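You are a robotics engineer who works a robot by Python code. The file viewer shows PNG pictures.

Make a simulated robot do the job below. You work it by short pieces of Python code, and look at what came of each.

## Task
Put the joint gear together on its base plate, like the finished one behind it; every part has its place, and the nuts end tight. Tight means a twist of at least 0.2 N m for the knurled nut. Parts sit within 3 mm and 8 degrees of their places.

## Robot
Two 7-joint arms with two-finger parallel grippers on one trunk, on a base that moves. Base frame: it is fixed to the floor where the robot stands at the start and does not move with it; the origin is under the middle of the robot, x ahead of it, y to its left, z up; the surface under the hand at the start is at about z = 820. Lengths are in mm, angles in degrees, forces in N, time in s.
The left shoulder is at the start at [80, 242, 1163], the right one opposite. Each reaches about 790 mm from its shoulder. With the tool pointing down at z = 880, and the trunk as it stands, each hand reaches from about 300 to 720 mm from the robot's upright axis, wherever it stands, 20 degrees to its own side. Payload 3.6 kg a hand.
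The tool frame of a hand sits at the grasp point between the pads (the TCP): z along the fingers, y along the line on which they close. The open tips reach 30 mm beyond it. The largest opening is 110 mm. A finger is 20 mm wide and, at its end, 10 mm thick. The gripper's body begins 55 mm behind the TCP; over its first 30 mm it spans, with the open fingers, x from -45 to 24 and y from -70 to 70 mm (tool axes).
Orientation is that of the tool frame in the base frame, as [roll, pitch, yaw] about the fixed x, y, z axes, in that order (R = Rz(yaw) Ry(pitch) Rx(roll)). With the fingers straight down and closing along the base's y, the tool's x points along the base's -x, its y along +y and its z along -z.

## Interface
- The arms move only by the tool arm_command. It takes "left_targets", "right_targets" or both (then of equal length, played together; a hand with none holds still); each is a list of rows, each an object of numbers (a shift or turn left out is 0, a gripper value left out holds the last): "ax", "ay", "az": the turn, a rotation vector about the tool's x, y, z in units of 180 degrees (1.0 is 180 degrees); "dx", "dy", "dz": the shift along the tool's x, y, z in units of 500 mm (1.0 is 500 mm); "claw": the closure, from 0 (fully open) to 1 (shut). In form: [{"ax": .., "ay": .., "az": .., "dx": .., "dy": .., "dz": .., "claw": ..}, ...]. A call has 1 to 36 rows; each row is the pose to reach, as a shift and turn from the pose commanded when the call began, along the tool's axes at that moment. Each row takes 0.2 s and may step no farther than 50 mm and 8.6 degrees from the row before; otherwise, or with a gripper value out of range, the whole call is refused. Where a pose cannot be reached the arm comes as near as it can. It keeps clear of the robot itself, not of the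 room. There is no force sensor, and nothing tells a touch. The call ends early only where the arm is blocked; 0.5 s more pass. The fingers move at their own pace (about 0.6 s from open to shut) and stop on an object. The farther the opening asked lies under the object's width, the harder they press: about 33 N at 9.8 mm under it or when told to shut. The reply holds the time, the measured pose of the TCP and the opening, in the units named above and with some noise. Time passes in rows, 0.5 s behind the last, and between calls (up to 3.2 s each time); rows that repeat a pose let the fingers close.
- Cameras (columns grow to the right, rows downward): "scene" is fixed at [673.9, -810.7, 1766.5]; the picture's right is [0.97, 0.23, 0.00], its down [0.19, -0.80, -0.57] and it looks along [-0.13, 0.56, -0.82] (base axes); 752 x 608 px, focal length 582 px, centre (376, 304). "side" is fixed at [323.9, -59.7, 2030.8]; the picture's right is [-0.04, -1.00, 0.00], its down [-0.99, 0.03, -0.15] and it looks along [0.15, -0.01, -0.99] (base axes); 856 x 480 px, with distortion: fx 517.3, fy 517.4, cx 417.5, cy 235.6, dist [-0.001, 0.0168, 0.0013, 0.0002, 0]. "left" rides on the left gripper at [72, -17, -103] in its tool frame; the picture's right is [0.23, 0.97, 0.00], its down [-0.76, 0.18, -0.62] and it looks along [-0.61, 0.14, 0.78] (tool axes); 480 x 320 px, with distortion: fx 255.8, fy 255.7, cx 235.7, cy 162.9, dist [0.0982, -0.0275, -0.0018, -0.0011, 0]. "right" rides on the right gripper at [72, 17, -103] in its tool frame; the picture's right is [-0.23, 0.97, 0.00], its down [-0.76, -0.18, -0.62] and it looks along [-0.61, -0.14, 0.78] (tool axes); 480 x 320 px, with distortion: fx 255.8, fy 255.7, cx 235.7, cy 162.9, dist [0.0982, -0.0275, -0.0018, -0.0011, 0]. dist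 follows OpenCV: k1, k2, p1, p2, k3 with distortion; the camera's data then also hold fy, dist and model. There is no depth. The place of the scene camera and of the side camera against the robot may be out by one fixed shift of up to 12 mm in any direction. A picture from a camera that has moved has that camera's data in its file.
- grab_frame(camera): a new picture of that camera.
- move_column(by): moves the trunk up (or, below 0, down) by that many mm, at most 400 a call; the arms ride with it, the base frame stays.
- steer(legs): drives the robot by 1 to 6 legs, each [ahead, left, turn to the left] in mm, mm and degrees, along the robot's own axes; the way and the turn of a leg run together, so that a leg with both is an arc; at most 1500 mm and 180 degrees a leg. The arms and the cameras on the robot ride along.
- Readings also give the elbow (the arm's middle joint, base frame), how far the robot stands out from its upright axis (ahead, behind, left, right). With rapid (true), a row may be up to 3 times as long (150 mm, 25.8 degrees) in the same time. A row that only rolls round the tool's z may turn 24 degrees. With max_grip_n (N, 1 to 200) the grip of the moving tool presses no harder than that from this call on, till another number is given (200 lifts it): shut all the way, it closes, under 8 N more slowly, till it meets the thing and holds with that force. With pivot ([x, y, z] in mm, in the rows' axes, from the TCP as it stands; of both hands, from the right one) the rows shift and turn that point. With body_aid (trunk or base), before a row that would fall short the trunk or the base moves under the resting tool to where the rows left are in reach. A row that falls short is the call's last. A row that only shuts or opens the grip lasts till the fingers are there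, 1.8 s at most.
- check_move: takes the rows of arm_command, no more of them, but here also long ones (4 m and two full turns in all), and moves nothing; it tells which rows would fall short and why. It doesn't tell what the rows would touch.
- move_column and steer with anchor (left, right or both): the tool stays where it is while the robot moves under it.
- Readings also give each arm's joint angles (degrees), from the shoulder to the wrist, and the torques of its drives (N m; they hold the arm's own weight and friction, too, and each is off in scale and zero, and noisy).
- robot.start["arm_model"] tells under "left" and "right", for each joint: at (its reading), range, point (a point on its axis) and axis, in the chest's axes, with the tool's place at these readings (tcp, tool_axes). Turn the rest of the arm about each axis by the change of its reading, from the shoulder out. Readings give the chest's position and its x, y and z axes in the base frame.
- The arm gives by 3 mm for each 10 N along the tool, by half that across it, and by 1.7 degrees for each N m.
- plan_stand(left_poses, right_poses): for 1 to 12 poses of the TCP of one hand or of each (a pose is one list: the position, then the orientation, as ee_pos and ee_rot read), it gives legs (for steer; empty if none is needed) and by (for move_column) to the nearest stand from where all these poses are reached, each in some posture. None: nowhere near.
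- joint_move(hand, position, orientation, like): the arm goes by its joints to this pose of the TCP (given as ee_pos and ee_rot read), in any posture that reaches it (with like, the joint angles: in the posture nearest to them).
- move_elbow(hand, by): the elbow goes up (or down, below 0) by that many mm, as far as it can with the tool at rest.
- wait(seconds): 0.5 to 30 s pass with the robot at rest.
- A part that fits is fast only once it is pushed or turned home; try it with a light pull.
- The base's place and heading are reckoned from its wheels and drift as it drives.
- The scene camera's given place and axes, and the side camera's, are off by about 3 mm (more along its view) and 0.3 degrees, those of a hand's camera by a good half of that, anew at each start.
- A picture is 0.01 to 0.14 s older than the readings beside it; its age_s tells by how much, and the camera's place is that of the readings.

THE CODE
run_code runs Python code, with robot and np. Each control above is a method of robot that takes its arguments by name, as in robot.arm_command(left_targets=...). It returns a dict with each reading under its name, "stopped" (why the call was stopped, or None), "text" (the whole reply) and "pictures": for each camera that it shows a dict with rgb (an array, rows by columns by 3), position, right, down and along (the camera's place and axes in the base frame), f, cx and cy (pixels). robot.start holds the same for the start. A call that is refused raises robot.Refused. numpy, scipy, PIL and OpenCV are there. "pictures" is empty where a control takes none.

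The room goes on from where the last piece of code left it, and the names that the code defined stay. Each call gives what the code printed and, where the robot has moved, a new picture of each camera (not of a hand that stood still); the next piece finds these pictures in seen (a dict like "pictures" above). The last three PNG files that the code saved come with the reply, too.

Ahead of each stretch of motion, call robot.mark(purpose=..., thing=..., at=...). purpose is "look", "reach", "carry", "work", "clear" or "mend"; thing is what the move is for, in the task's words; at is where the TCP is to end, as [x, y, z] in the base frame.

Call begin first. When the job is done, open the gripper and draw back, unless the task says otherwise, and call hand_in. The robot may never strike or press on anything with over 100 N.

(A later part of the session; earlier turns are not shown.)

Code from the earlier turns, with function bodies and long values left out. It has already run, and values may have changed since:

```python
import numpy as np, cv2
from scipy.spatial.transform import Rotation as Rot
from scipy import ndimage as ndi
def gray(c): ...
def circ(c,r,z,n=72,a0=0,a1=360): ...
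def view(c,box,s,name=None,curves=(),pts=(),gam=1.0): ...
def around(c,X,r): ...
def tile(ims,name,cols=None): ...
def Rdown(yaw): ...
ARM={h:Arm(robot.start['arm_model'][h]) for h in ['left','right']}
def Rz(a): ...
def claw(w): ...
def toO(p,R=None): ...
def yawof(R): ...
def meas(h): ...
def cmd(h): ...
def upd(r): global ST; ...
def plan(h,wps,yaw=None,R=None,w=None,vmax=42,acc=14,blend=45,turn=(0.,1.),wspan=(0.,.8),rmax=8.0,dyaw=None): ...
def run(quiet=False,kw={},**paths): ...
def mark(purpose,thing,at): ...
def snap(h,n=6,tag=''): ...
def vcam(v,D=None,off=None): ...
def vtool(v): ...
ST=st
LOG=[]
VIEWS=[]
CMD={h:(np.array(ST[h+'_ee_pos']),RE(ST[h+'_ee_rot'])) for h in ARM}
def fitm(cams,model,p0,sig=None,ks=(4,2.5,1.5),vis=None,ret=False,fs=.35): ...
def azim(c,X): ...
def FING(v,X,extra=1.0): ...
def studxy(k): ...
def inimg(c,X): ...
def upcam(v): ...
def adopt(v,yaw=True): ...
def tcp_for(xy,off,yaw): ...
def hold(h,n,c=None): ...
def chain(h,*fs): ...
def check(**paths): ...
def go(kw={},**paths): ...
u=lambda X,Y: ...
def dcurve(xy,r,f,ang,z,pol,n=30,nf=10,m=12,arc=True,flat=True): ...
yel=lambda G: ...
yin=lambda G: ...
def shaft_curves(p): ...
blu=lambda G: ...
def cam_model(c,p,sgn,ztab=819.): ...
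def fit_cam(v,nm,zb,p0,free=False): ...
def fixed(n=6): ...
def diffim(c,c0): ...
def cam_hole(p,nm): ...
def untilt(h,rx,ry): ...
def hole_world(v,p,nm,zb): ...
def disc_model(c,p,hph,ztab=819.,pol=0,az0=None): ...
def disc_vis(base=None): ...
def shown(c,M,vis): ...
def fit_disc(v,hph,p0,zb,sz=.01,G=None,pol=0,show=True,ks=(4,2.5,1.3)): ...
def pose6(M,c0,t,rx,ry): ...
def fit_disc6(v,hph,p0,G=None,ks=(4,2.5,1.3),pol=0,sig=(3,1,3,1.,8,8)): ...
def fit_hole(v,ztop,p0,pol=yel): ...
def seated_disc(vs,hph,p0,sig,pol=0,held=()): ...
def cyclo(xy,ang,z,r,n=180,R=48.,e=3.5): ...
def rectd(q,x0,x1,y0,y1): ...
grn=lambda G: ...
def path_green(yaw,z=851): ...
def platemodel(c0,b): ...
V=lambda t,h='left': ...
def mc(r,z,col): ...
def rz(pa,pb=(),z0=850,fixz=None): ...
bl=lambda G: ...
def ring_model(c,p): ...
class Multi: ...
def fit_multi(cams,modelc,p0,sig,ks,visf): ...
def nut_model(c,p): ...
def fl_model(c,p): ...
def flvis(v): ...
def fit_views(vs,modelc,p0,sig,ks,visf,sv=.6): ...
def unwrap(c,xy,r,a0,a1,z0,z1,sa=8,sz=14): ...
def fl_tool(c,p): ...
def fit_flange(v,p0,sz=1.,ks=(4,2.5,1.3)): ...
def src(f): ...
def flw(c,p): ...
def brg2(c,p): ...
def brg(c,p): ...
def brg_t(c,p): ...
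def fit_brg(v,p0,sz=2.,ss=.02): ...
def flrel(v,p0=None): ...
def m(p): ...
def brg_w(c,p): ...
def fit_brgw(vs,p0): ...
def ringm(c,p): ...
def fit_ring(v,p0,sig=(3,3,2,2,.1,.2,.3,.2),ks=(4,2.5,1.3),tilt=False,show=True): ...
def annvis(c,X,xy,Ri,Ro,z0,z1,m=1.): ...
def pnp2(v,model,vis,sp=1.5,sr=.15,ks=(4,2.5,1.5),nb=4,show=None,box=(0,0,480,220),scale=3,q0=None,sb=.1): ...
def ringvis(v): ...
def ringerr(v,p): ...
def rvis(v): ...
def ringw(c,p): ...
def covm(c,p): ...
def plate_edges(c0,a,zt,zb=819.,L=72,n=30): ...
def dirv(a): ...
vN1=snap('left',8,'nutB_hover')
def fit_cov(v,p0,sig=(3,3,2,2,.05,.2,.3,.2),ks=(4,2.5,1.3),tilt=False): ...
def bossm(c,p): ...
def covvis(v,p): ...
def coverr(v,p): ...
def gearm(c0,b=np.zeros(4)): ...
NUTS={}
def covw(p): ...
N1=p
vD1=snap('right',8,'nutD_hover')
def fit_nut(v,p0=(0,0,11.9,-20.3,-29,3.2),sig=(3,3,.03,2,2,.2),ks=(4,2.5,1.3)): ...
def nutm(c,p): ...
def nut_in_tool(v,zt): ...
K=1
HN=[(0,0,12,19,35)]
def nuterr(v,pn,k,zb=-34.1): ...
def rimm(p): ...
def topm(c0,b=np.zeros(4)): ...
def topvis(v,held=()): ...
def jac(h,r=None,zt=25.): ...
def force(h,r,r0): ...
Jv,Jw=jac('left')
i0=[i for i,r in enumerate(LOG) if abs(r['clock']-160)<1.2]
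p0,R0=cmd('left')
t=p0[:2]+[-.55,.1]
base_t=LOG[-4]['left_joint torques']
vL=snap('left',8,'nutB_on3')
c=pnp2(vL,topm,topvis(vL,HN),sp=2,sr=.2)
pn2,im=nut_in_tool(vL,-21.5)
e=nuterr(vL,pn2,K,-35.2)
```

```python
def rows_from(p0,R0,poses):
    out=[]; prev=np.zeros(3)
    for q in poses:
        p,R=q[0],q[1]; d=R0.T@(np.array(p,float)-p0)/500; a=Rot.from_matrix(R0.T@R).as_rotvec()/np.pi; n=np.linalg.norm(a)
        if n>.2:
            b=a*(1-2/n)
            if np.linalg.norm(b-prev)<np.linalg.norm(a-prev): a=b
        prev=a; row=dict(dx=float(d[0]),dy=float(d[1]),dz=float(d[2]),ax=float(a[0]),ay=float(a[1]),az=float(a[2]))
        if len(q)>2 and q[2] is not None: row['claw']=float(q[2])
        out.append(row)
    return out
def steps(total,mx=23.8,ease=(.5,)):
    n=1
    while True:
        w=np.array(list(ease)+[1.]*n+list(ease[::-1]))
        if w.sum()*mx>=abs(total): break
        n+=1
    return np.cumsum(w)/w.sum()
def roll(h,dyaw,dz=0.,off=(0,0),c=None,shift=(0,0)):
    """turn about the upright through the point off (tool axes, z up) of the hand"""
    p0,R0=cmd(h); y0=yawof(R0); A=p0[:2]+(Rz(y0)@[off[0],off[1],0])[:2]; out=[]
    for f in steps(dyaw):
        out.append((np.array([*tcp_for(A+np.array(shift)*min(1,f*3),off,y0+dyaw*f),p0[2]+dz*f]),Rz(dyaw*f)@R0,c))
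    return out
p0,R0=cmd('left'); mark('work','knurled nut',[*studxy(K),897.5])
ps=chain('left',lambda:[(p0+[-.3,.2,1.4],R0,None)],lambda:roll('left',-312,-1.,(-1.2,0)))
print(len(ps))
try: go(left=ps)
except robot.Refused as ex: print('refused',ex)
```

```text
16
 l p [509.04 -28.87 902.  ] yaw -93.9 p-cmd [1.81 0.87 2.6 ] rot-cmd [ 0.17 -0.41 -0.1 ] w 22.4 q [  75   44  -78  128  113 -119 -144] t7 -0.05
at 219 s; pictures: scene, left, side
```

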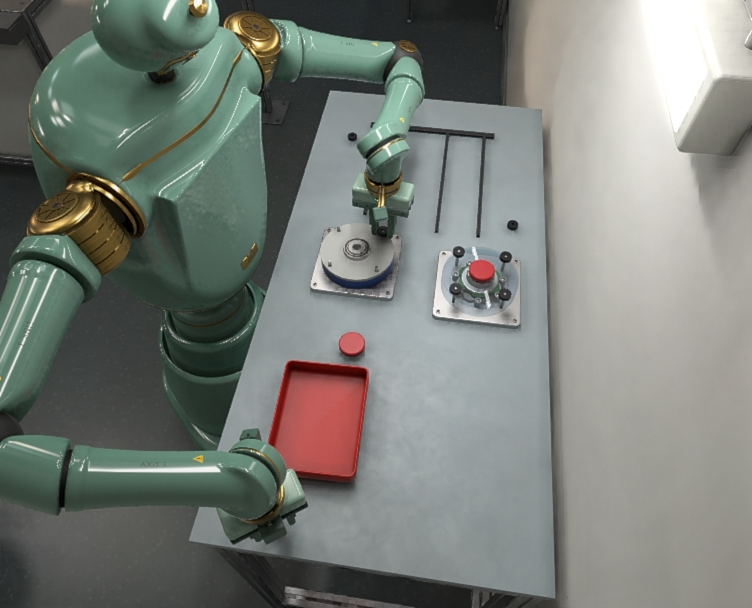

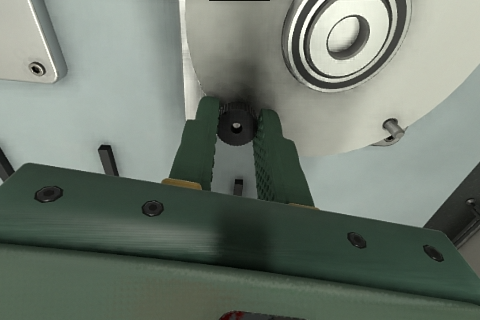

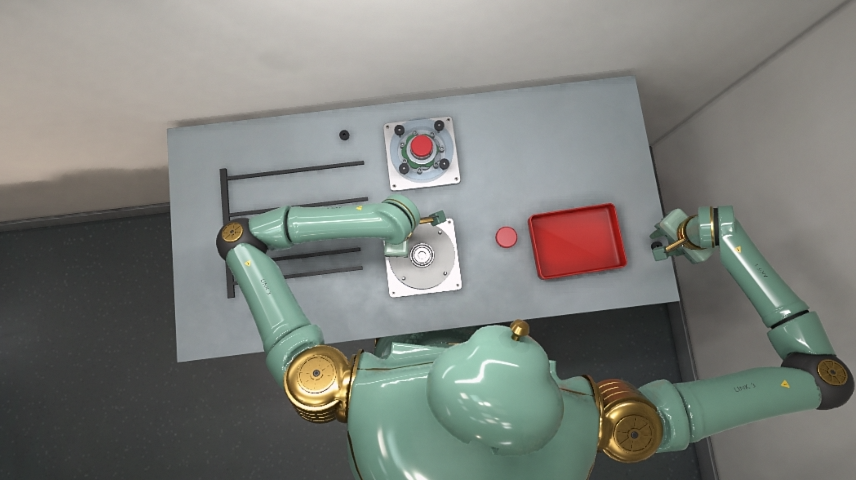

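```python
vL=snap('left',8,'nutB_t1'); c=pnp2(vL,topm,topvis(vL,HN),sp=2,sr=.2,show='a.png'); print('seen-cmd',vL['tool'][0]-cmd('left')[0]); pn2,im=nut_in_tool(vL,-21.5); e=nuterr(vL,pn2,K,-35.2)
def studdepth(v,k,show=None):
    """nut top above the stud tip: nut axis = stud axis, hole and far rim seen"""
    c=v['cam']; xy=studxy(k)
    m=lambda p:nutm(c,[xy[0]+p[1],xy[1]+p[2],p[3],p[0],p[0]-9,p[4]])[1:]
    pt=v['tool'][0]
    p,i=fitm([c],m,[pt[2]-21,0,0,11.85,3.25],[4,.25,.25,.05,.2],(4,2.5,1.3),vis=lambda c,X,j:inimg(c,X)&FING(v,X,1.),ret=True)
    print(v['tag'],'nut top %.2f'%p[0],p[1:],'in tool %.2f'%(p[0]-pt[2]),i['n'],round(i['mad'],2)); return p[0]
for t_ in ('nutB_on','nutB_on2','nutB_on3','nutB_t1'): studdepth(V(t_),K)
tile([view(V(t_)['cam'],(212,100,262,150),12,None,[],gam=.5) for t_ in ('nutB_on3','nutB_t1')],'b.png'); print(ST['text'])
```

```text
pnp nutB_t1 dcam [-1.56  0.52 -0.74 -0.19 -0.37  0.2 ] b [0.01 0.01 0.   0.04] n 222 mad 0.19 sd [0.24 0.31 0.19 0.13 0.09 0.07] TCP [507.26 -29.43 901.47] yaw -93.62 tilt [ 0.7 -0.1]
a.png origin 0 0 scale 3
seen-cmd [0.03 0.31 2.07]
nutB_t1 nut in tool [ -1.23  -0.06  11.8  -21.5  -30.38   3.26] 43 0.11
nut bottom - stud tip [-0.54  0.79 -9.43]
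nutB_on nut top 885.77 [-0.21  0.18 11.85  3.26] in tool -21.42 45 0.11
nutB_on2 nut top 883.14 [-0.42  0.36 11.84  3.24] in tool -21.32 44 0.15
nutB_on3 nut top 880.96 [-0.68  0.56 11.85  3.25] in tool -21.71 41 0.17
nutB_t1 nut top 881.13 [-0.54 -0.03 11.84  3.29] in tool -20.34 37 0.12
clock: 218.5
left_ee_pos: [507.7, -28.4, 902.0]
left_ee_rot: [-179.6, 0.2, -94.2]
left_gripper_width: 22.4
left_joint angles: [75.0, 44.1, -77.9, 128.3, 113.1, -119.2, -143.6]
left_joint torques: [9.15, -0.1, 5.41, 1.3, -0.45, -0.25, -0.05]
left_elbow: [479.9, 255.4, 1066.8]
right_ee_pos: [470.8, -628.2, 882.9]
right_ee_rot: [-179.9, 0.1, 130.2]
right_gripper_width: 41.9
right_joint angles: [113.3, 76.4, -123.0, 105.2, -116.2, 83.4, -134.8]
right_joint torques: [10.2, -4.2, 6.02, 0.11, -0.04, -0.02, -0.1]
right_elbow: [207.8, -688.6, 1171.3]
left joints allow a turn about the tool's z of: [30.0, -330.0]
trunk travel left (down, up): [-280.0, 483.0]
robot x, y, heading: [112.8, -131.1, -8.6]
stands out: [485.0, 315.0, 505.0, 607.0]
chest position: [171.1, -138.7, 1166.8]
chest axes: [[0.9748, -0.1495, -0.1654], [0.1516, 0.9884, 0.0001], [0.1634, -0.0251, 0.9862]]
at 219 s; pictures: a.png, b.png
```

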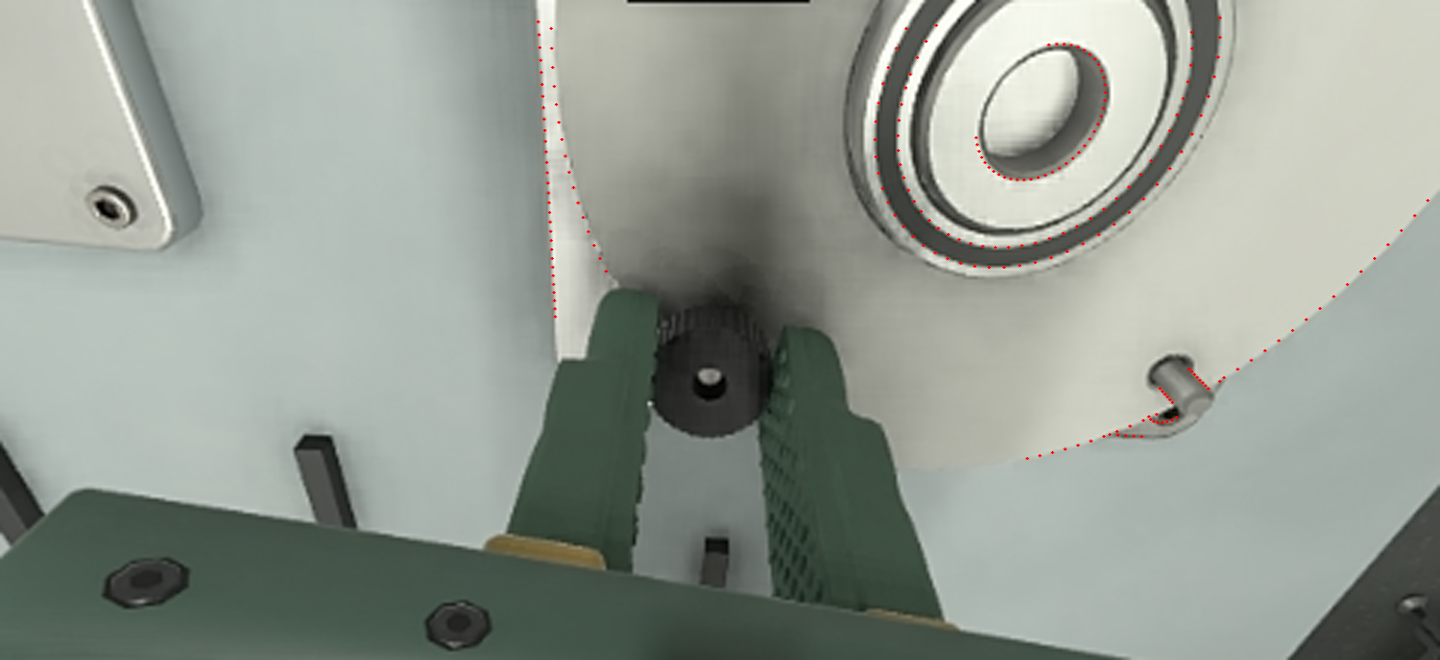

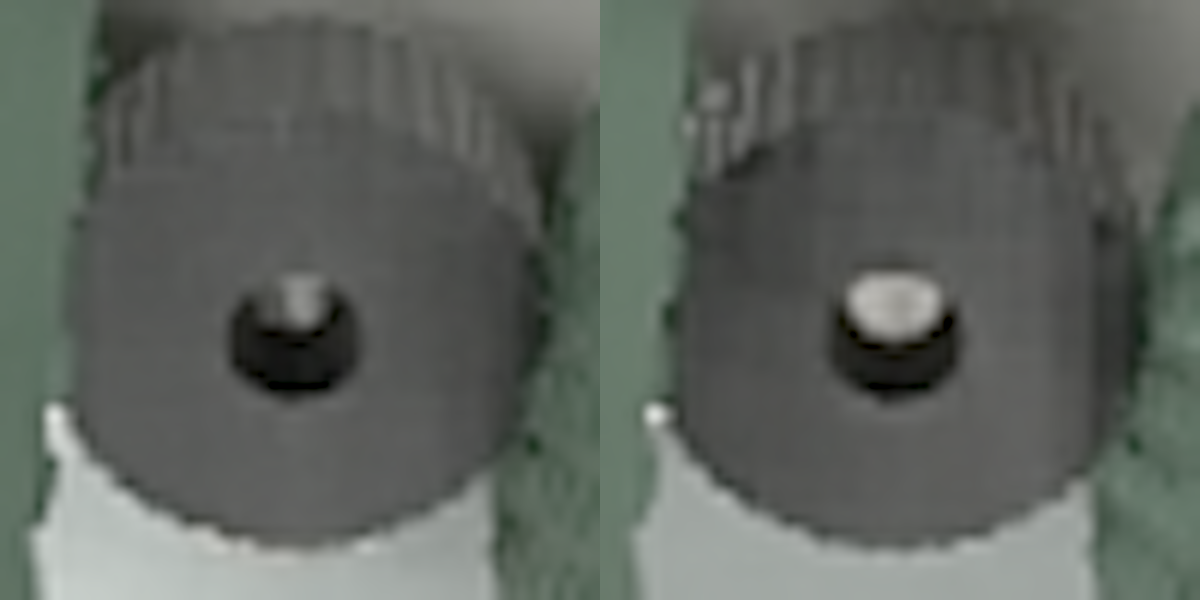

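```python
def tipgap(v):
    """depth of the stud tip below the nut's top, from where the tip's far edge shows in the hole"""
    cu=upcam(v); p,_=fit_nut(v,(pn_[0],0,11.85,pn_[3],pn_[3]-9,3.25),(3,3,.03,3,1,.2)); az=azim(cu,p[:2])
    best=None
    for d in np.arange(-1,7.1,.1):
        X=circ(p[:2],2.87,p[3]-d-.95,9,az+145,az+215); uv=cu.proj(X); uo=cu.proj(circ(p[:2],3.17,p[3]-d-.95,9,az+145,az+215)); ui=2*uv-uo
        g=lambda u:ndi.map_coordinates(gray(cu),[u[:,1],u[:,0]],order=3).mean()
        s=g(ui)-g(uo)
        if best is None or s>best[0]: best=(s,d)
    return p,best
pn_=np.array([-1.2,0,11.85,-21.5])
for t_ in ('nutB_on3','nutB_t1'): print(tipgap(V(t_))[1])
def cycle(h,z,ang=300.,shift=(0,0),wopen=33,feed=.9,level=False,last=False):
    p0,R0=cmd(h); y0=yawof(R0); R1=Rdown(y0) if level else R0
    def back():
        p,R=cmd(h); rest=Rot.from_matrix(R.T@R1).as_rotvec(); q=np.array([p[0]+shift[0],p[1]+shift[1],z])
        return [(p+(q-p)*min(1,2*f),Rz(ang*f)@R@Rot.from_rotvec(rest*min(1,2*f)).as_matrix(),None) for f in steps(ang)]
    return chain(h,lambda:hold(h,1,claw(wopen)),back,lambda:hold(h,1,claw(8)),lambda:roll(h,-ang,-feed))
adopt_xy=vL['tool'][0]-cmd('left')[0]
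p0,R0=cmd('left'); CMD['left']=toO(p0,Rot.from_rotvec(np.radians([.2,-.35,0])).as_matrix()@R0)
sh=(Rz(yawof(R0))@[-1.2,0,0])[:2]+adopt_xy[:2]
ps=cycle('left',898.,shift=sh,level=True); print(len(ps))
go(left=ps)
def nutlook(h,tag,k):
    global pn_
    v=snap(h,8,tag); c=pnp2(v,topm,topvis(v,[(0,0,12,12,35)]),sp=2,sr=.2); pt=v['tool'][0]
    print('seen-cmd',pt-cmd(h)[0],'TCP-stud',pt[:2]-studxy(k),'torques',ST[h+'_joint torques'])
    return v
vL=nutlook('left','nutB_t2',K); pn_[[0,3]]=[0,879.2-vL['tool'][0][2]]; p,b=tipgap(vL); print('tip depth',b)
tile([view(V(t_)['cam'],(207,100,267,160),10,None,[],gam=.5) for t_ in ('nutB_t1','nutB_t2')],'b.png')
```

```text
nutB_on3 nut in tool [ -1.17  -0.    11.85 -21.58 -30.62   3.26] 43 0.16
(np.float32(28.268871), np.float64(5.299999999999999))
nutB_t1 nut in tool [ -1.3   -0.07  11.85 -21.67 -30.44   3.27] 44 0.13
(np.float32(65.35289), np.float64(4.499999999999999))
30
 l p [508.34 -28.98 898.6 ] yaw -94.0 p-cmd [ 1.   -0.74  1.5 ] rot-cmd [ 0.41  0.17 -0.2 ] w 22.3 q [  75   44  -79  128  113 -118 -145] t7 -0.01
pnp nutB_t2 dcam [-1.93  2.29 -0.3  -0.2  -0.44  0.31] b [ 0.02  0.   -0.    0.04] n 217 mad 0.20 sd [0.24 0.31 0.18 0.13 0.09 0.08] TCP [507.58 -27.74 897.47] yaw -93.69 tilt [ 0.25 -0.05]
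seen-cmd [0.24 0.49 0.37] TCP-stud [-0.72  1.32] torques [10.58, 0.09, 6.67, 1.77, -0.15, -0.1, -0.01]
nutB_t2 nut in tool [  0.46  -0.1   11.85 -18.63 -27.49   3.31] 44 0.12
tip depth (np.float32(87.03917), np.float64(3.799999999999999))
at 226 s; pictures: scene, left, side, b.png
```

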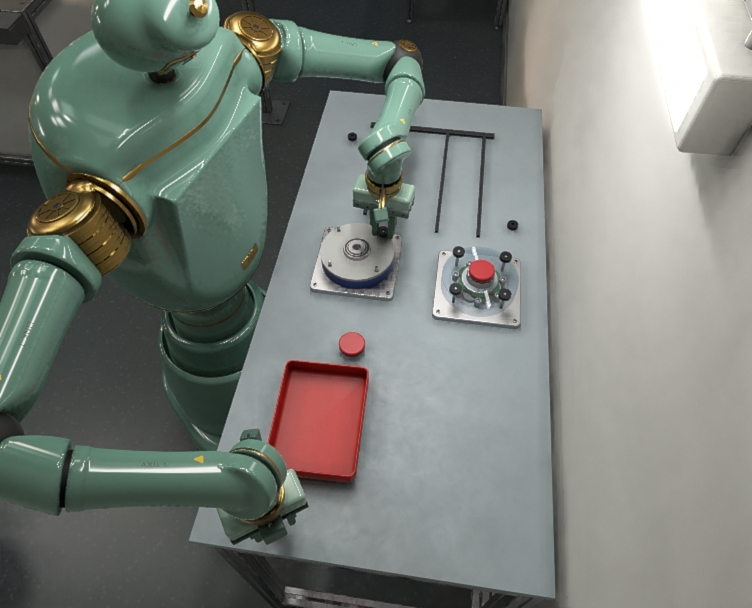

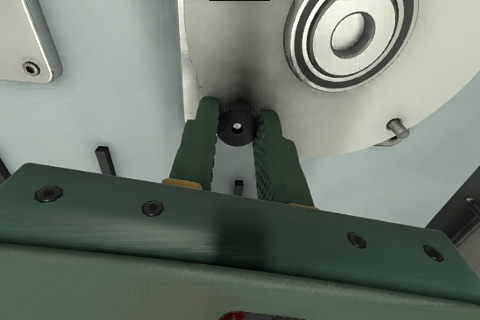

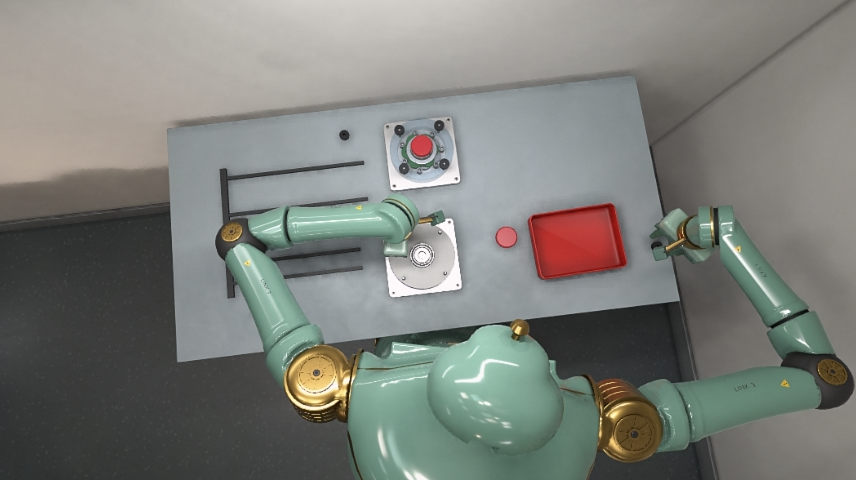

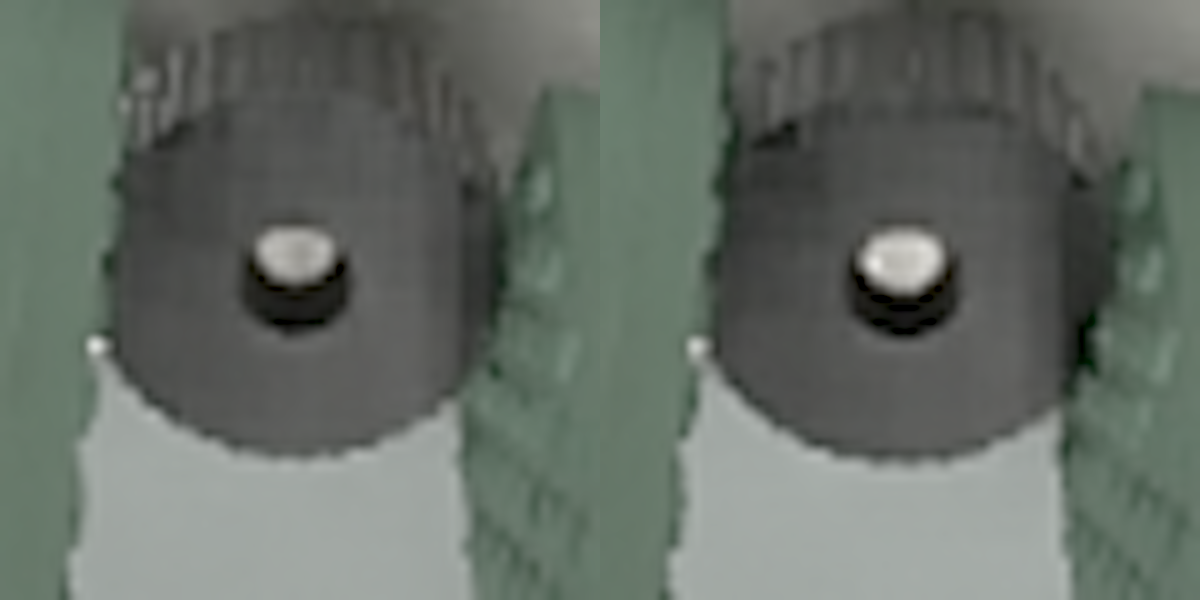

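```python
import io,contextlib
def quiet(f,*a,**k):
    with contextlib.redirect_stdout(io.StringIO()): return f(*a,**k)
def gauge(h,tag,k,zt):
    global pn_
    v=snap(h,8,tag); quiet(pnp2,v,topm,topvis(v,[(0,0,12,12,35)]),sp=2,sr=.2); pt=v['tool'][0]
    pn_=np.array([0,0,11.85,zt-pt[2]]); p,b=quiet(tipgap,v); v['nut']=p; v['depth']=b[1]
    print(tag,'tip depth %.1f'%b[1],'nut in tool',p[[0,1,3]],'top %.1f'%(pt[2]+p[3]),'TCP',pt,'seen-cmd',pt-cmd(h)[0],'torques',ST[h+'_joint torques'],'w',ST[h+'_gripper_width'])
    return v
d=3.8; pl=p
for n in (3,4,5):
    sh=(Rz(yawof(cmd('left')[1]))@[pl[0]*.6,0,0])[:2]
    run(left=cycle('left',897.4,shift=sh,feed=.83),quiet=True)
    vL=gauge('left','nutB_t%d'%n,K,875.2+d-.8); d=vL['depth']; pl=vL['nut']
    if ST['left_joint torques'][6]<-.15: break
tile([view(v['cam'],(207,100,267,160),7,None,[],gam=.5) for v in VIEWS[-3:]],'b.png')
```

```text
nutB_t3 tip depth 2.7 nut in tool [ -0.01  -0.09 -18.42] top 878.0 TCP [507.6  -28.25 896.4 ] seen-cmd [ 0.28  0.26 -0.17] torques [11.28, -1.52, 7.37, 1.74, -0.55, 0.12, 0.05] w 22.2
nutB_t4 tip depth 2.0 nut in tool [  0.41  -0.1  -18.76] top 877.1 TCP [507.66 -27.91 895.91] seen-cmd [ 0.34  0.6  -0.66] torques [10.77, -0.26, 7.38, 1.67, -0.54, 0.12, 0.05] w 22.1
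nutB_t5 tip depth 1.4 nut in tool [ -1.71  -0.08 -20.7 ] top 876.5 TCP [507.6  -29.88 897.19] seen-cmd [ 0.3  -1.14  0.62] torques [11.84, 0.08, 6.97, 1.74, -0.62, -0.48, -0.21] w 22.7
at 248 s; pictures: scene, side, b.png
```

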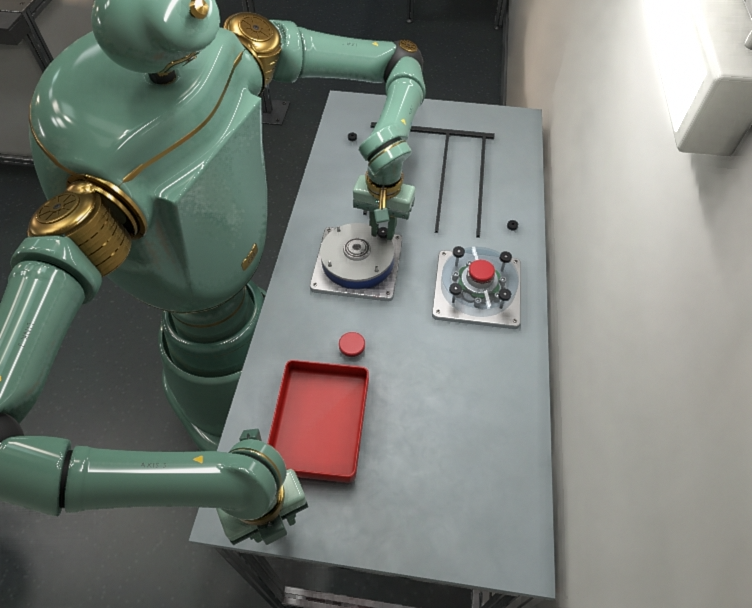

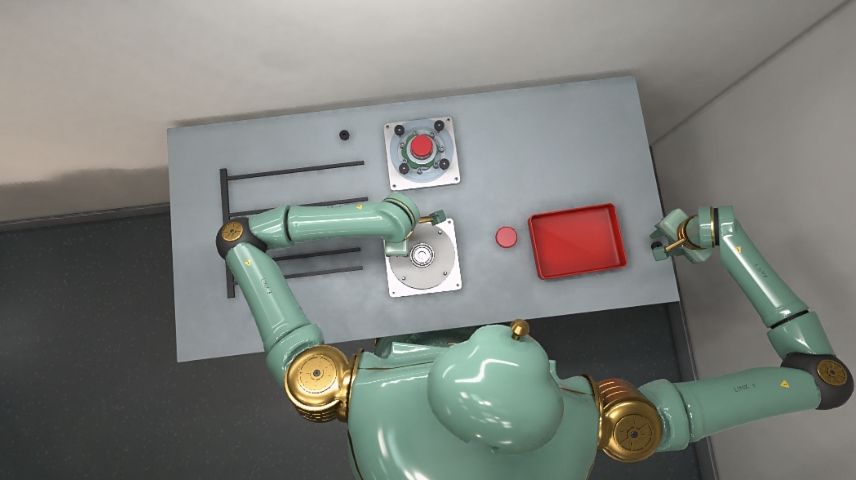

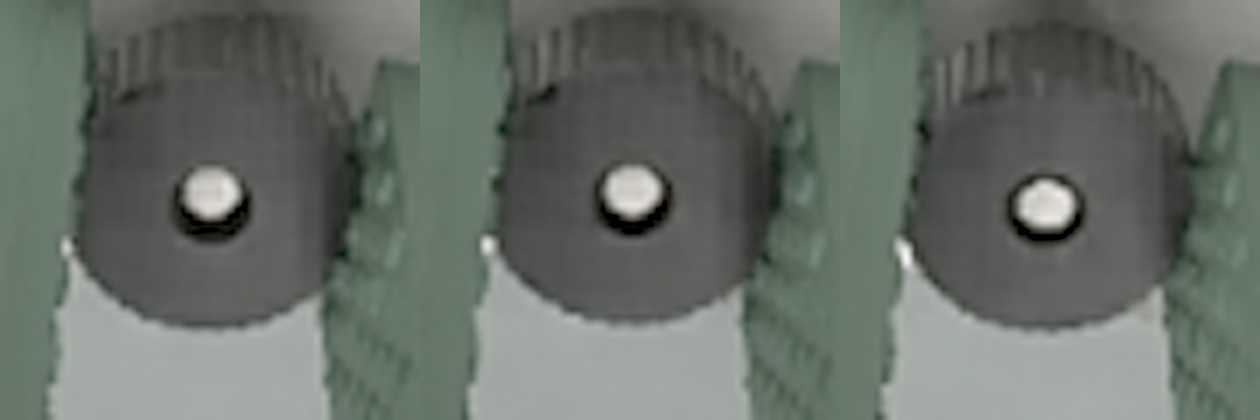

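```python
def tighten(h,z,ang=100.,shift=(0,0),wopen=33,rate=14.):
    p0,R0=cmd(h); q=np.array([p0[0]+shift[0],p0[1]+shift[1],z]); n=int(np.ceil(ang/rate))
    back=[(p0+(q-p0)*min(1,2*f),Rz(ang*f)@R0,None) for f in steps(ang)]
    return [(p0,R0,claw(wopen))]+back+[(q,Rz(ang)@R0,claw(0))]*2+[(q,Rz(ang*(1-(i+1)/n))@R0,None) for i in range(n)]
run(left=tighten('left',896.4,shift=(.1,.2)),quiet=True)
vL=gauge('left','nutB_t6',K,876.5)
tile([view(v['cam'],(207,100,267,160),8,None,[],gam=.5) for v in VIEWS[-2:]],'b.png')
r=robot.grab_frame(camera='left'); print([k for k in r])
```

```text
nutB_t6 tip depth 1.2 nut in tool [ -0.64  -0.07 -20.06] top 876.6 TCP [507.6  -28.93 896.68] seen-cmd [ 0.2  -0.38  0.28] torques [9.92, 1.11, 6.45, 2.65, -0.23, -0.27, -0.18] w 22.7
['stopped', 'text', 'taken', 'pictures']
at 252 s; pictures: scene, side, b.png
```

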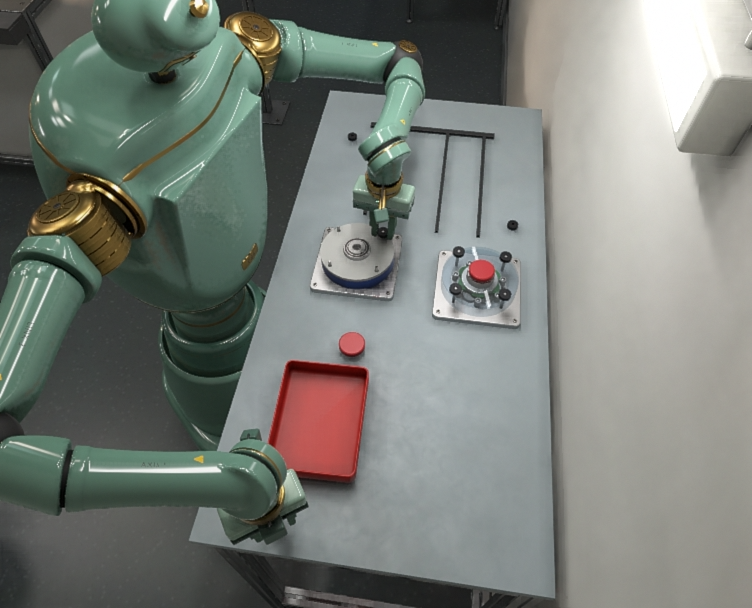

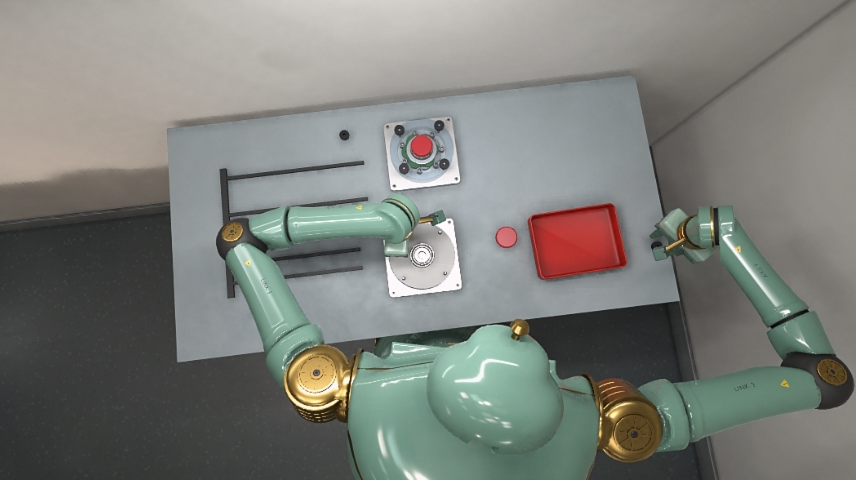

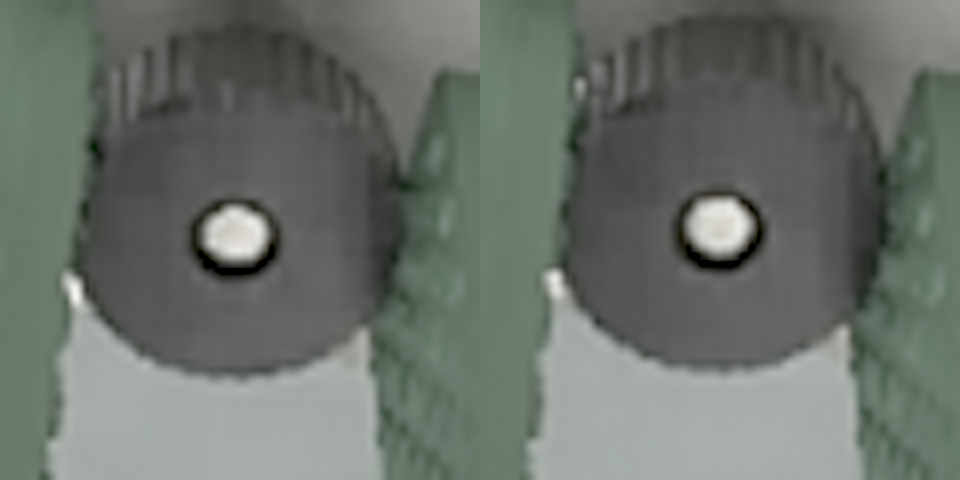

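```python
T=np.array([r['left_joint torques'][6] for r in LOG if 'left_joint torques' in r]); print(len(T),'left median %.3f'%np.median(T[:-8]),'sd %.3f'%(1.48*np.median(np.abs(T[:-8]-np.median(T[:-8])))),T[-10:])
T=np.array([r['right_joint torques'][6] for r in LOG if 'right_joint torques' in r]); print('right median %.3f'%np.median(T),'sd %.3f'%T.std())
for i in range(2):
    r=robot.wait(seconds=.5); upd(r); print(r['clock'],r['left_joint torques'],r['left_gripper_width'],r['left_ee_rot'],r['left_joint angles'][6])
print(LOG[-3]['left_ee_rot'],LOG[-3]['left_joint angles'],[ (l['left_ee_rot'][2]) for l in LOG[-9:]])
```

```text
109 left median 0.060 sd 0.044 [ 0.09  0.04 -0.05 -0.01 -0.05 -0.01  0.05  0.05 -0.21 -0.18]
right median -0.090 sd 0.031
252.8 [10.21, 0.72, 5.95, 2.55, -0.41, -0.19, -0.07] 22.8 [179.7, 0.1, -93.9] -144.5
253.3 [10.4, 0.61, 6.06, 2.11, -0.1, -0.19, -0.09] 22.8 [179.8, 0.1, -93.9] -144.5
[179.8, 0.1, -93.8] [75.1, 44.2, -78.7, 127.9, 112.5, -118.0, -144.4] [-142.3, -94.2, -94.3, -94.3, -94.4, -94.0, -93.8, -93.9, -93.9]
at 253 s; pictures: scene, side
```

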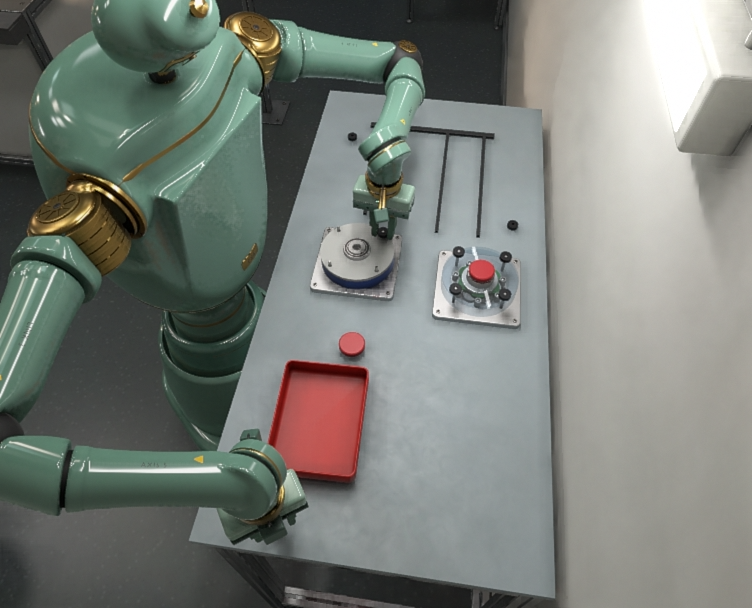

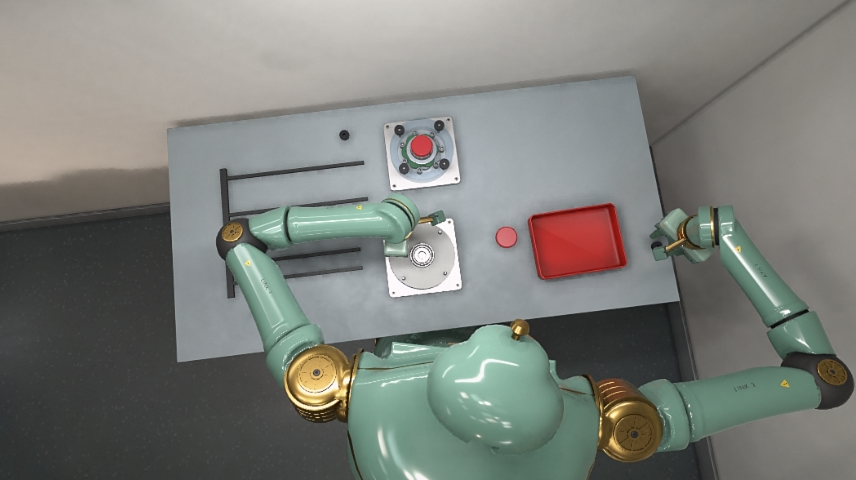

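```python
NUTS[1]=876.6
c=vcam(vD1)
p,i=fitm([c],lambda p:nutm(c,p),[471.5,-628,11.85,833,824,3.25],[4,4,.04,2,2,.2],(6,4,2,1.3),vis=lambda c,X,j:inimg(c,X)&FING(vD1,X,1.5),ret=True); print('nutD',p,i['n'],i['mad'],vtool(vD1)[0],meas('right')[0]); N2=p
view(c,around(c,[*p[:2],828],32),10,'b.png',[m_[0] for m_ in nutm(c,p)],gam=.55)
c=vcam(vN1); p,i=fitm([c],lambda p:nutm(c,p),N1,[4,4,.04,2,2,.2],(3,2,1.3),ret=True) if 0 else (None,None)
adopt(vL); p0,R0=cmd('left')
mark('clear','knurled nut',[p0[0],p0[1],925])
go(left=chain('left',lambda:hold('left',1,claw(36)),lambda:plan('left',[[p0[0],p0[1],925]],vmax=18,acc=9)))
vL=snap('left',8,'nutB_done'); c=pnp2(vL,topm,topvis(vL),sp=2,sr=.2)
p,i=fitm([c],lambda p:nutm(c,p),[*studxy(1),11.85,876.6,867.6,3.25],[.4,.4,.2,2,2,.2],(3,2,1.3),vis=lambda c,X,j:inimg(c,X)&FING(vL,X,1.5),ret=True); print('nut on stud 1',p,p[:2]-studxy(1),i['mad'])
cs,ct=fixed(10)
tile([view(c,around(c,[*studxy(1),870],36),8,None,[],gam=.6),view(cs,around(cs,[*studxy(1),870],24),12)],'a.png')
```

```text
nutD [ 471.09 -628.81   11.83  830.93  822.53    3.16] 84 0.10020077357643992 [ 474.85 -628.9   882.87] [ 475.45 -629.14  882.4 ]
b.png origin 197 70 scale 10
adopt: seen-cmd [ 0.2  -0.38  0.28] dyaw 0.45
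 l p [507.44 -30.48 926.5 ] yaw -94.0 p-cmd [-0.16 -1.55  1.5 ] rot-cmd [ 0.11  0.19 -0.65] w 35.9 q [  80   44  -79  129  119 -120 -142] t7 -0.01
pnp nutB_done dcam [-1.62  1.55 -0.52 -0.1  -0.43  0.2 ] b [0.02 0.01 0.   0.04] n 262 mad 0.25 sd [0.27 0.36 0.23 0.13 0.09 0.08] TCP [507.27 -29.2  925.75] yaw -93.71 tilt [ 0.17 -0.06]
nut on stud 1 [507.78 -28.93  11.81 877.56 869.18   3.44] [-0.52  0.13] 0.09001109696813588
at 255 s; pictures: scene, left, side, b.png, a.png
```

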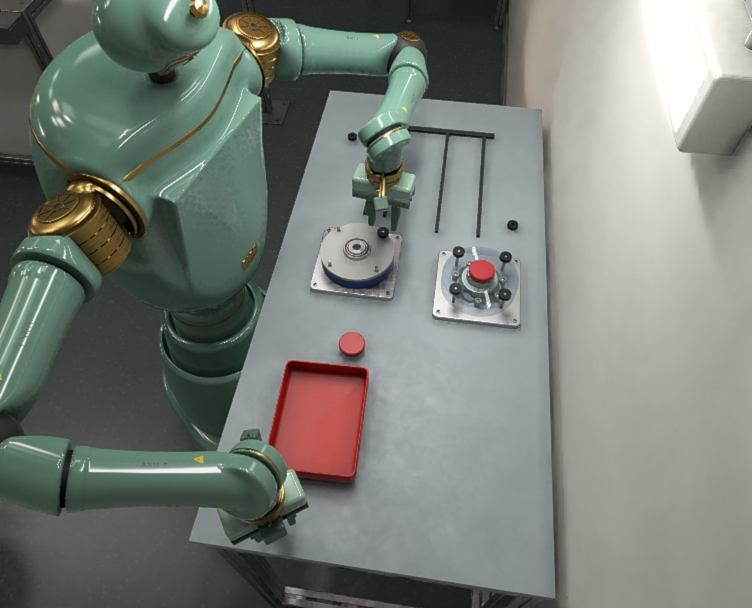

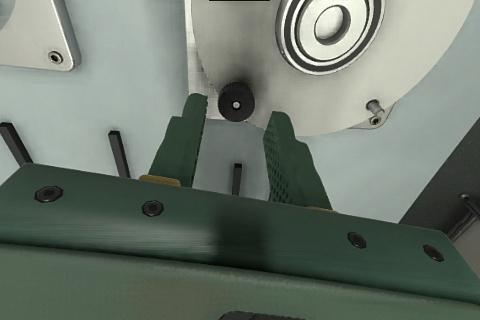

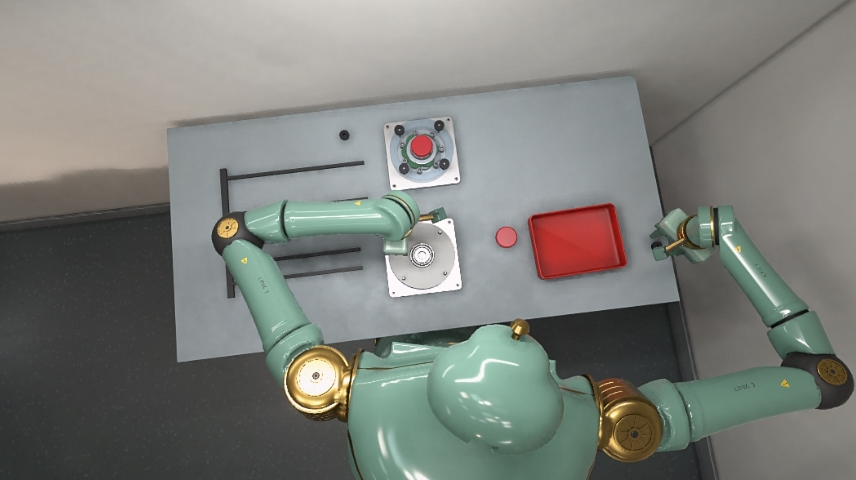

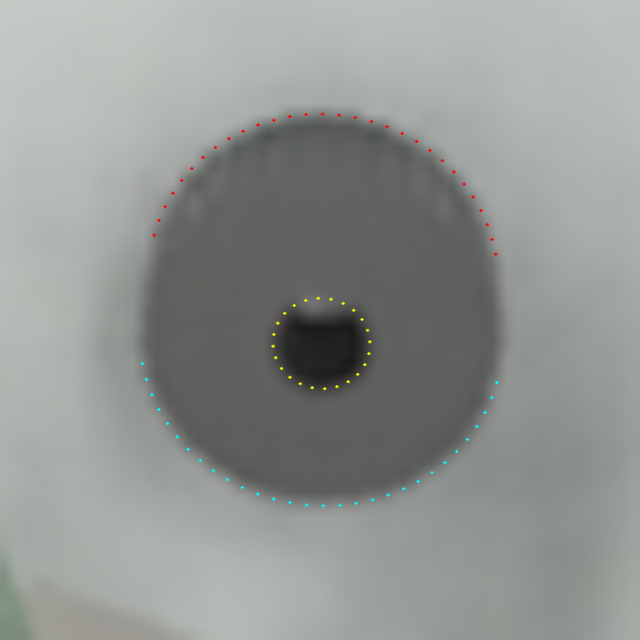

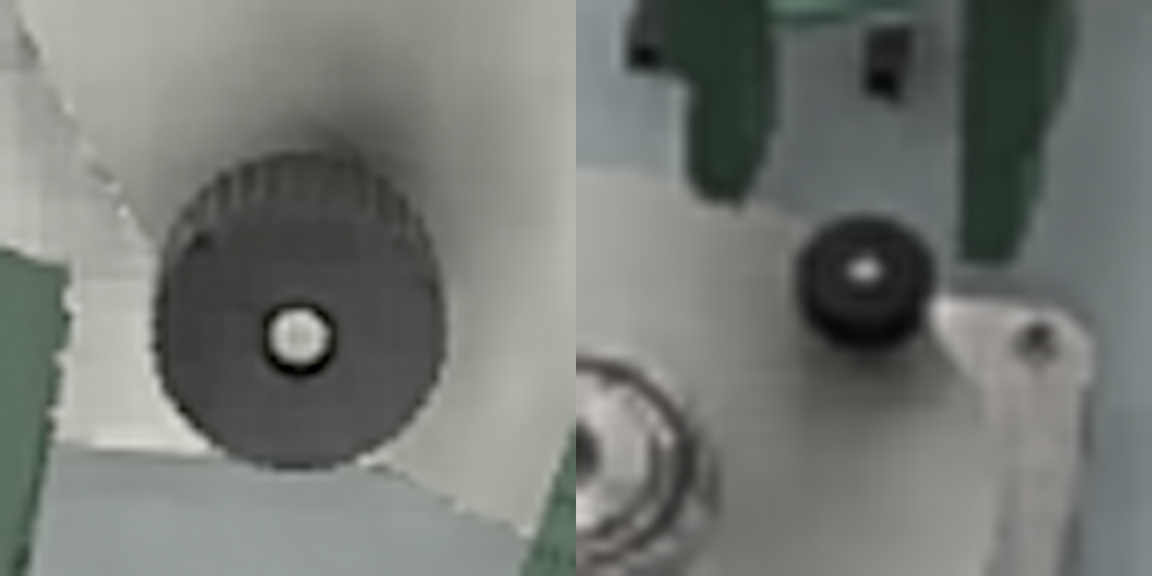

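```python
def nut_hover(v,xy):
    c=vcam(v)
    p,i=fitm([c],lambda p:nutm(c,p),[*xy,11.76,832.5,824,3.2],[5,5,.03,1.5,2,.2],(7,4,2,1.3),vis=lambda c,X,j:inimg(c,X)&FING(v,X,1.5),ret=True)
    print(v['tag'],p,i['n'],round(i['mad'],2),'TCP',vtool(v)[0]); return p,view(c,around(c,[*p[:2],828],32),8,None,[m_[0] for m_ in nutm(c,p)],gam=.55)
def pick_nut(h,v,p):
    pt,Rt=vtool(v); CMD[h]=toO(pt,cmd(h)[1]); t=p[:2]
    return chain(h,lambda:plan(h,[[*t,p[3]+35],[*t,p[3]+20]],w=33,wspan=(0,.6),vmax=13,acc=5,blend=6),lambda:hold(h,1),lambda:hold(h,3,claw(8)))
N2,_=nut_hover(vD1,N2[:2]); adopt(vL)
NCx=np.array([768.4,96.5])
mark('reach','knurled nut',[*N2[:2],N2[3]+20])
pr_=pick_nut('right',vD1,N2)
pl_=plan('left',[[NCx[0]-30,NCx[1]-15,930],[*NCx,883]],dyaw=150,w=42,turn=(0,.92),rmax=8.3); print(len(pl_),len(pr_))
go(left=pl_,right=pr_)
vD2=snap('right',8,'nutD_grip'); vN3=snap('left',8,'nutC_hover')
pn,im=fit_nut(vD2,(0,0,11.85,-20,-29,3.25),(3,3,.03,2,2,.2)); N3,im2=nut_hover(vN3,NCx); tile([im,im2],'a.png')
```

```text
nutD_hover [ 471.   -628.6    11.75  831.5   822.9     3.14] 84 0.08 TCP [ 474.85 -628.9   882.87]
adopt: seen-cmd [-0.33 -0.27  0.75] dyaw -0.34
22 9
 l p [771.04  94.7  881.6 ] yaw 56.1 p-cmd [ 2.64 -1.8  -1.4 ] rot-cmd [-0.14  0.33 -0.21] w 42.2 q [  87   36  -84   59  114 -101  -62] t7 0.03
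 r p [ 472.64 -627.56  850.9 ] yaw 130.6 p-cmd [ 1.64  1.04 -0.6 ] rot-cmd [-0.13  0.15  0.58] w 22.9 q [ 108   75 -123  104 -116   77 -132] t7 -0.06
nutD_grip nut in tool [  0.32   0.15  11.85 -20.24 -29.05   3.18] 58 0.09
nutC_hover [770.21  95.45  11.76 832.38 823.93   3.23] 84 0.09 TCP [770.79  93.74 880.93]
at 260 s; pictures: scene, right, left, side, a.png
```

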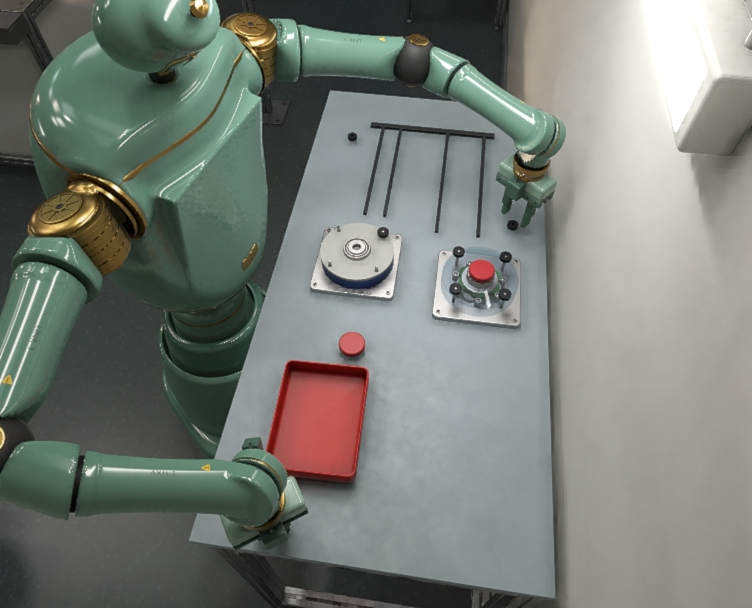

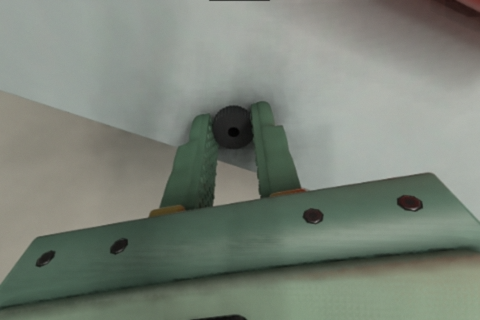

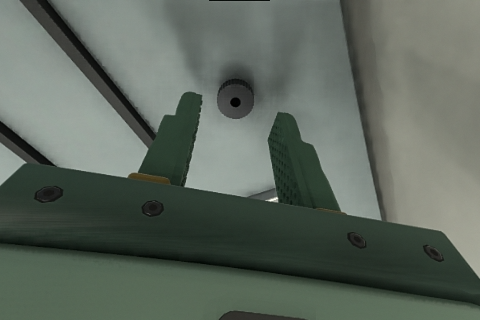

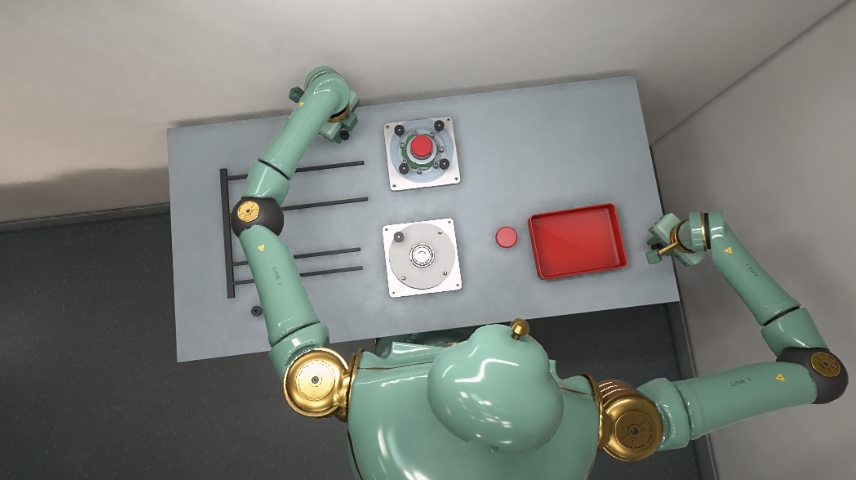

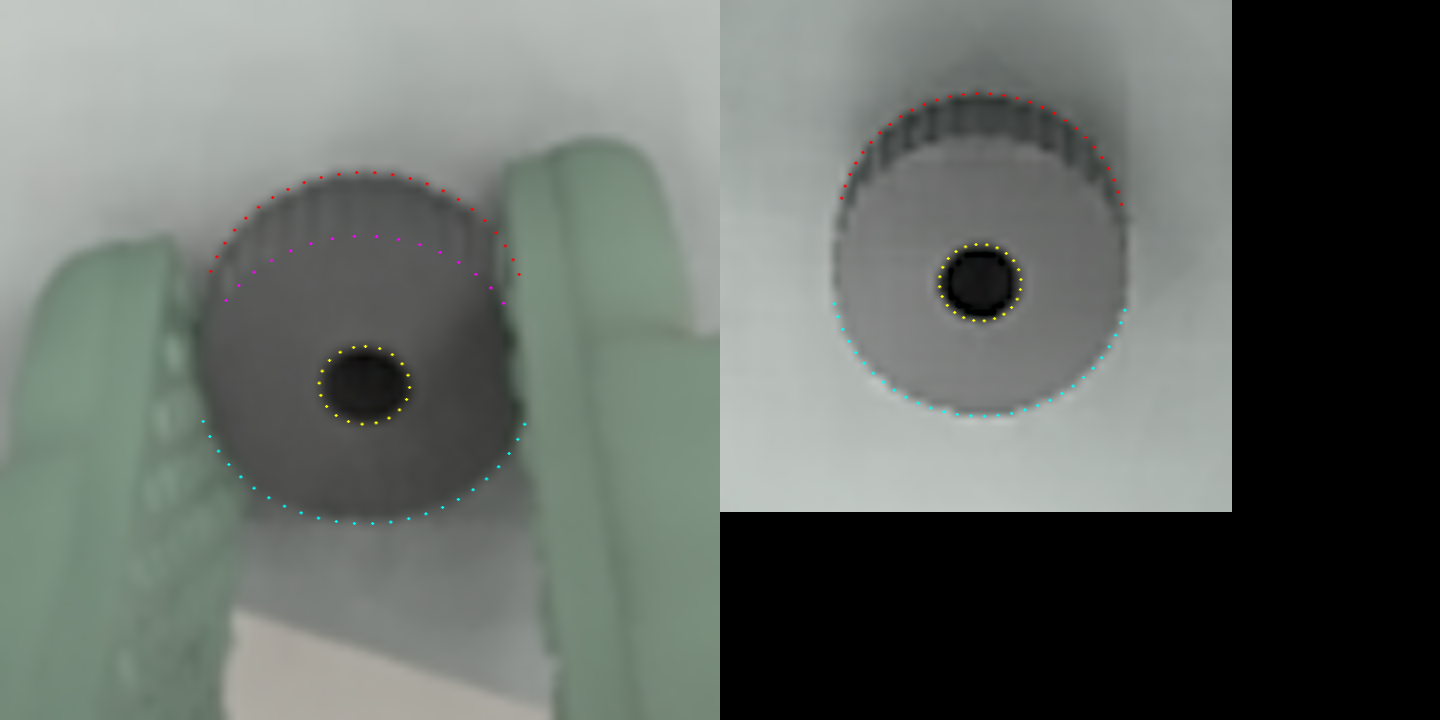

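```python
K=2; h='right'; yn=245.; tn=tcp_for(studxy(K),[pn[0],0],yn); p0,R0=cmd(h)
f1=lambda:plan(h,[[p0[0]-1,p0[1]+15,925],[tn[0]+2,tn[1]-28,932],[*tn,925],[*tn,915.5]],dyaw=yn-yawof(R0),turn=(.08,.88),vmax=42,acc=12,blend=35)
ps=chain(h,f1); full=chain(h,f1,lambda:plan(h,[[*tn,902]]),lambda:roll(h,-305))
print(len(ps),check(right=full))
mark('carry','knurled nut',[*tn,902])
go(right=ps)
vR=snap(h,8,'nutD_over'); c=pnp2(vR,topm,topvis(vR,HN),sp=2,sr=.2,show='a.png')
print('seen-cmd',vR['tool'][0]-cmd(h)[0]); pn,im=fit_nut(vR,(0,0,11.85,-20.2,-29,3.25),(3,3,.03,.5,2,.2)); e=nuterr(vR,pn,K,pn[3]-13.7)
print([l for l in ST['text'].split('\n') if 'allow' in l])
```

```text
21 True
 r p [413.27 -36.64 914.8 ] yaw -114.7 p-cmd [-2.16  0.02 -0.7 ] rot-cmd [-0.06  0.36  0.28] w 22.9 q [ 106  -17 -105   99 -111   86 -165] t7 -0.07
pnp nutD_over dcam [-2.05  1.58 -1.17 -0.15 -0.34  0.01] b [ 0.03 -0.06  0.07  0.07] n 256 mad 0.17 sd [0.26 0.47 0.3  0.14 0.1  0.11] TCP [411.75 -35.72 914.59] yaw -114.60 tilt [ 0.   -0.08]
a.png origin 0 0 scale 3
seen-cmd [-3.68  0.93 -0.91]
nutD_over nut in tool [  0.45   0.15  11.84 -20.44 -28.8    3.2 ] 55 0.17
nut bottom - stud tip [-3.73  0.77  4.75]
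["right joints allow a turn about the tool's z of: [360.0, -10.0]"]
at 264 s; pictures: scene, right, side, a.png
```

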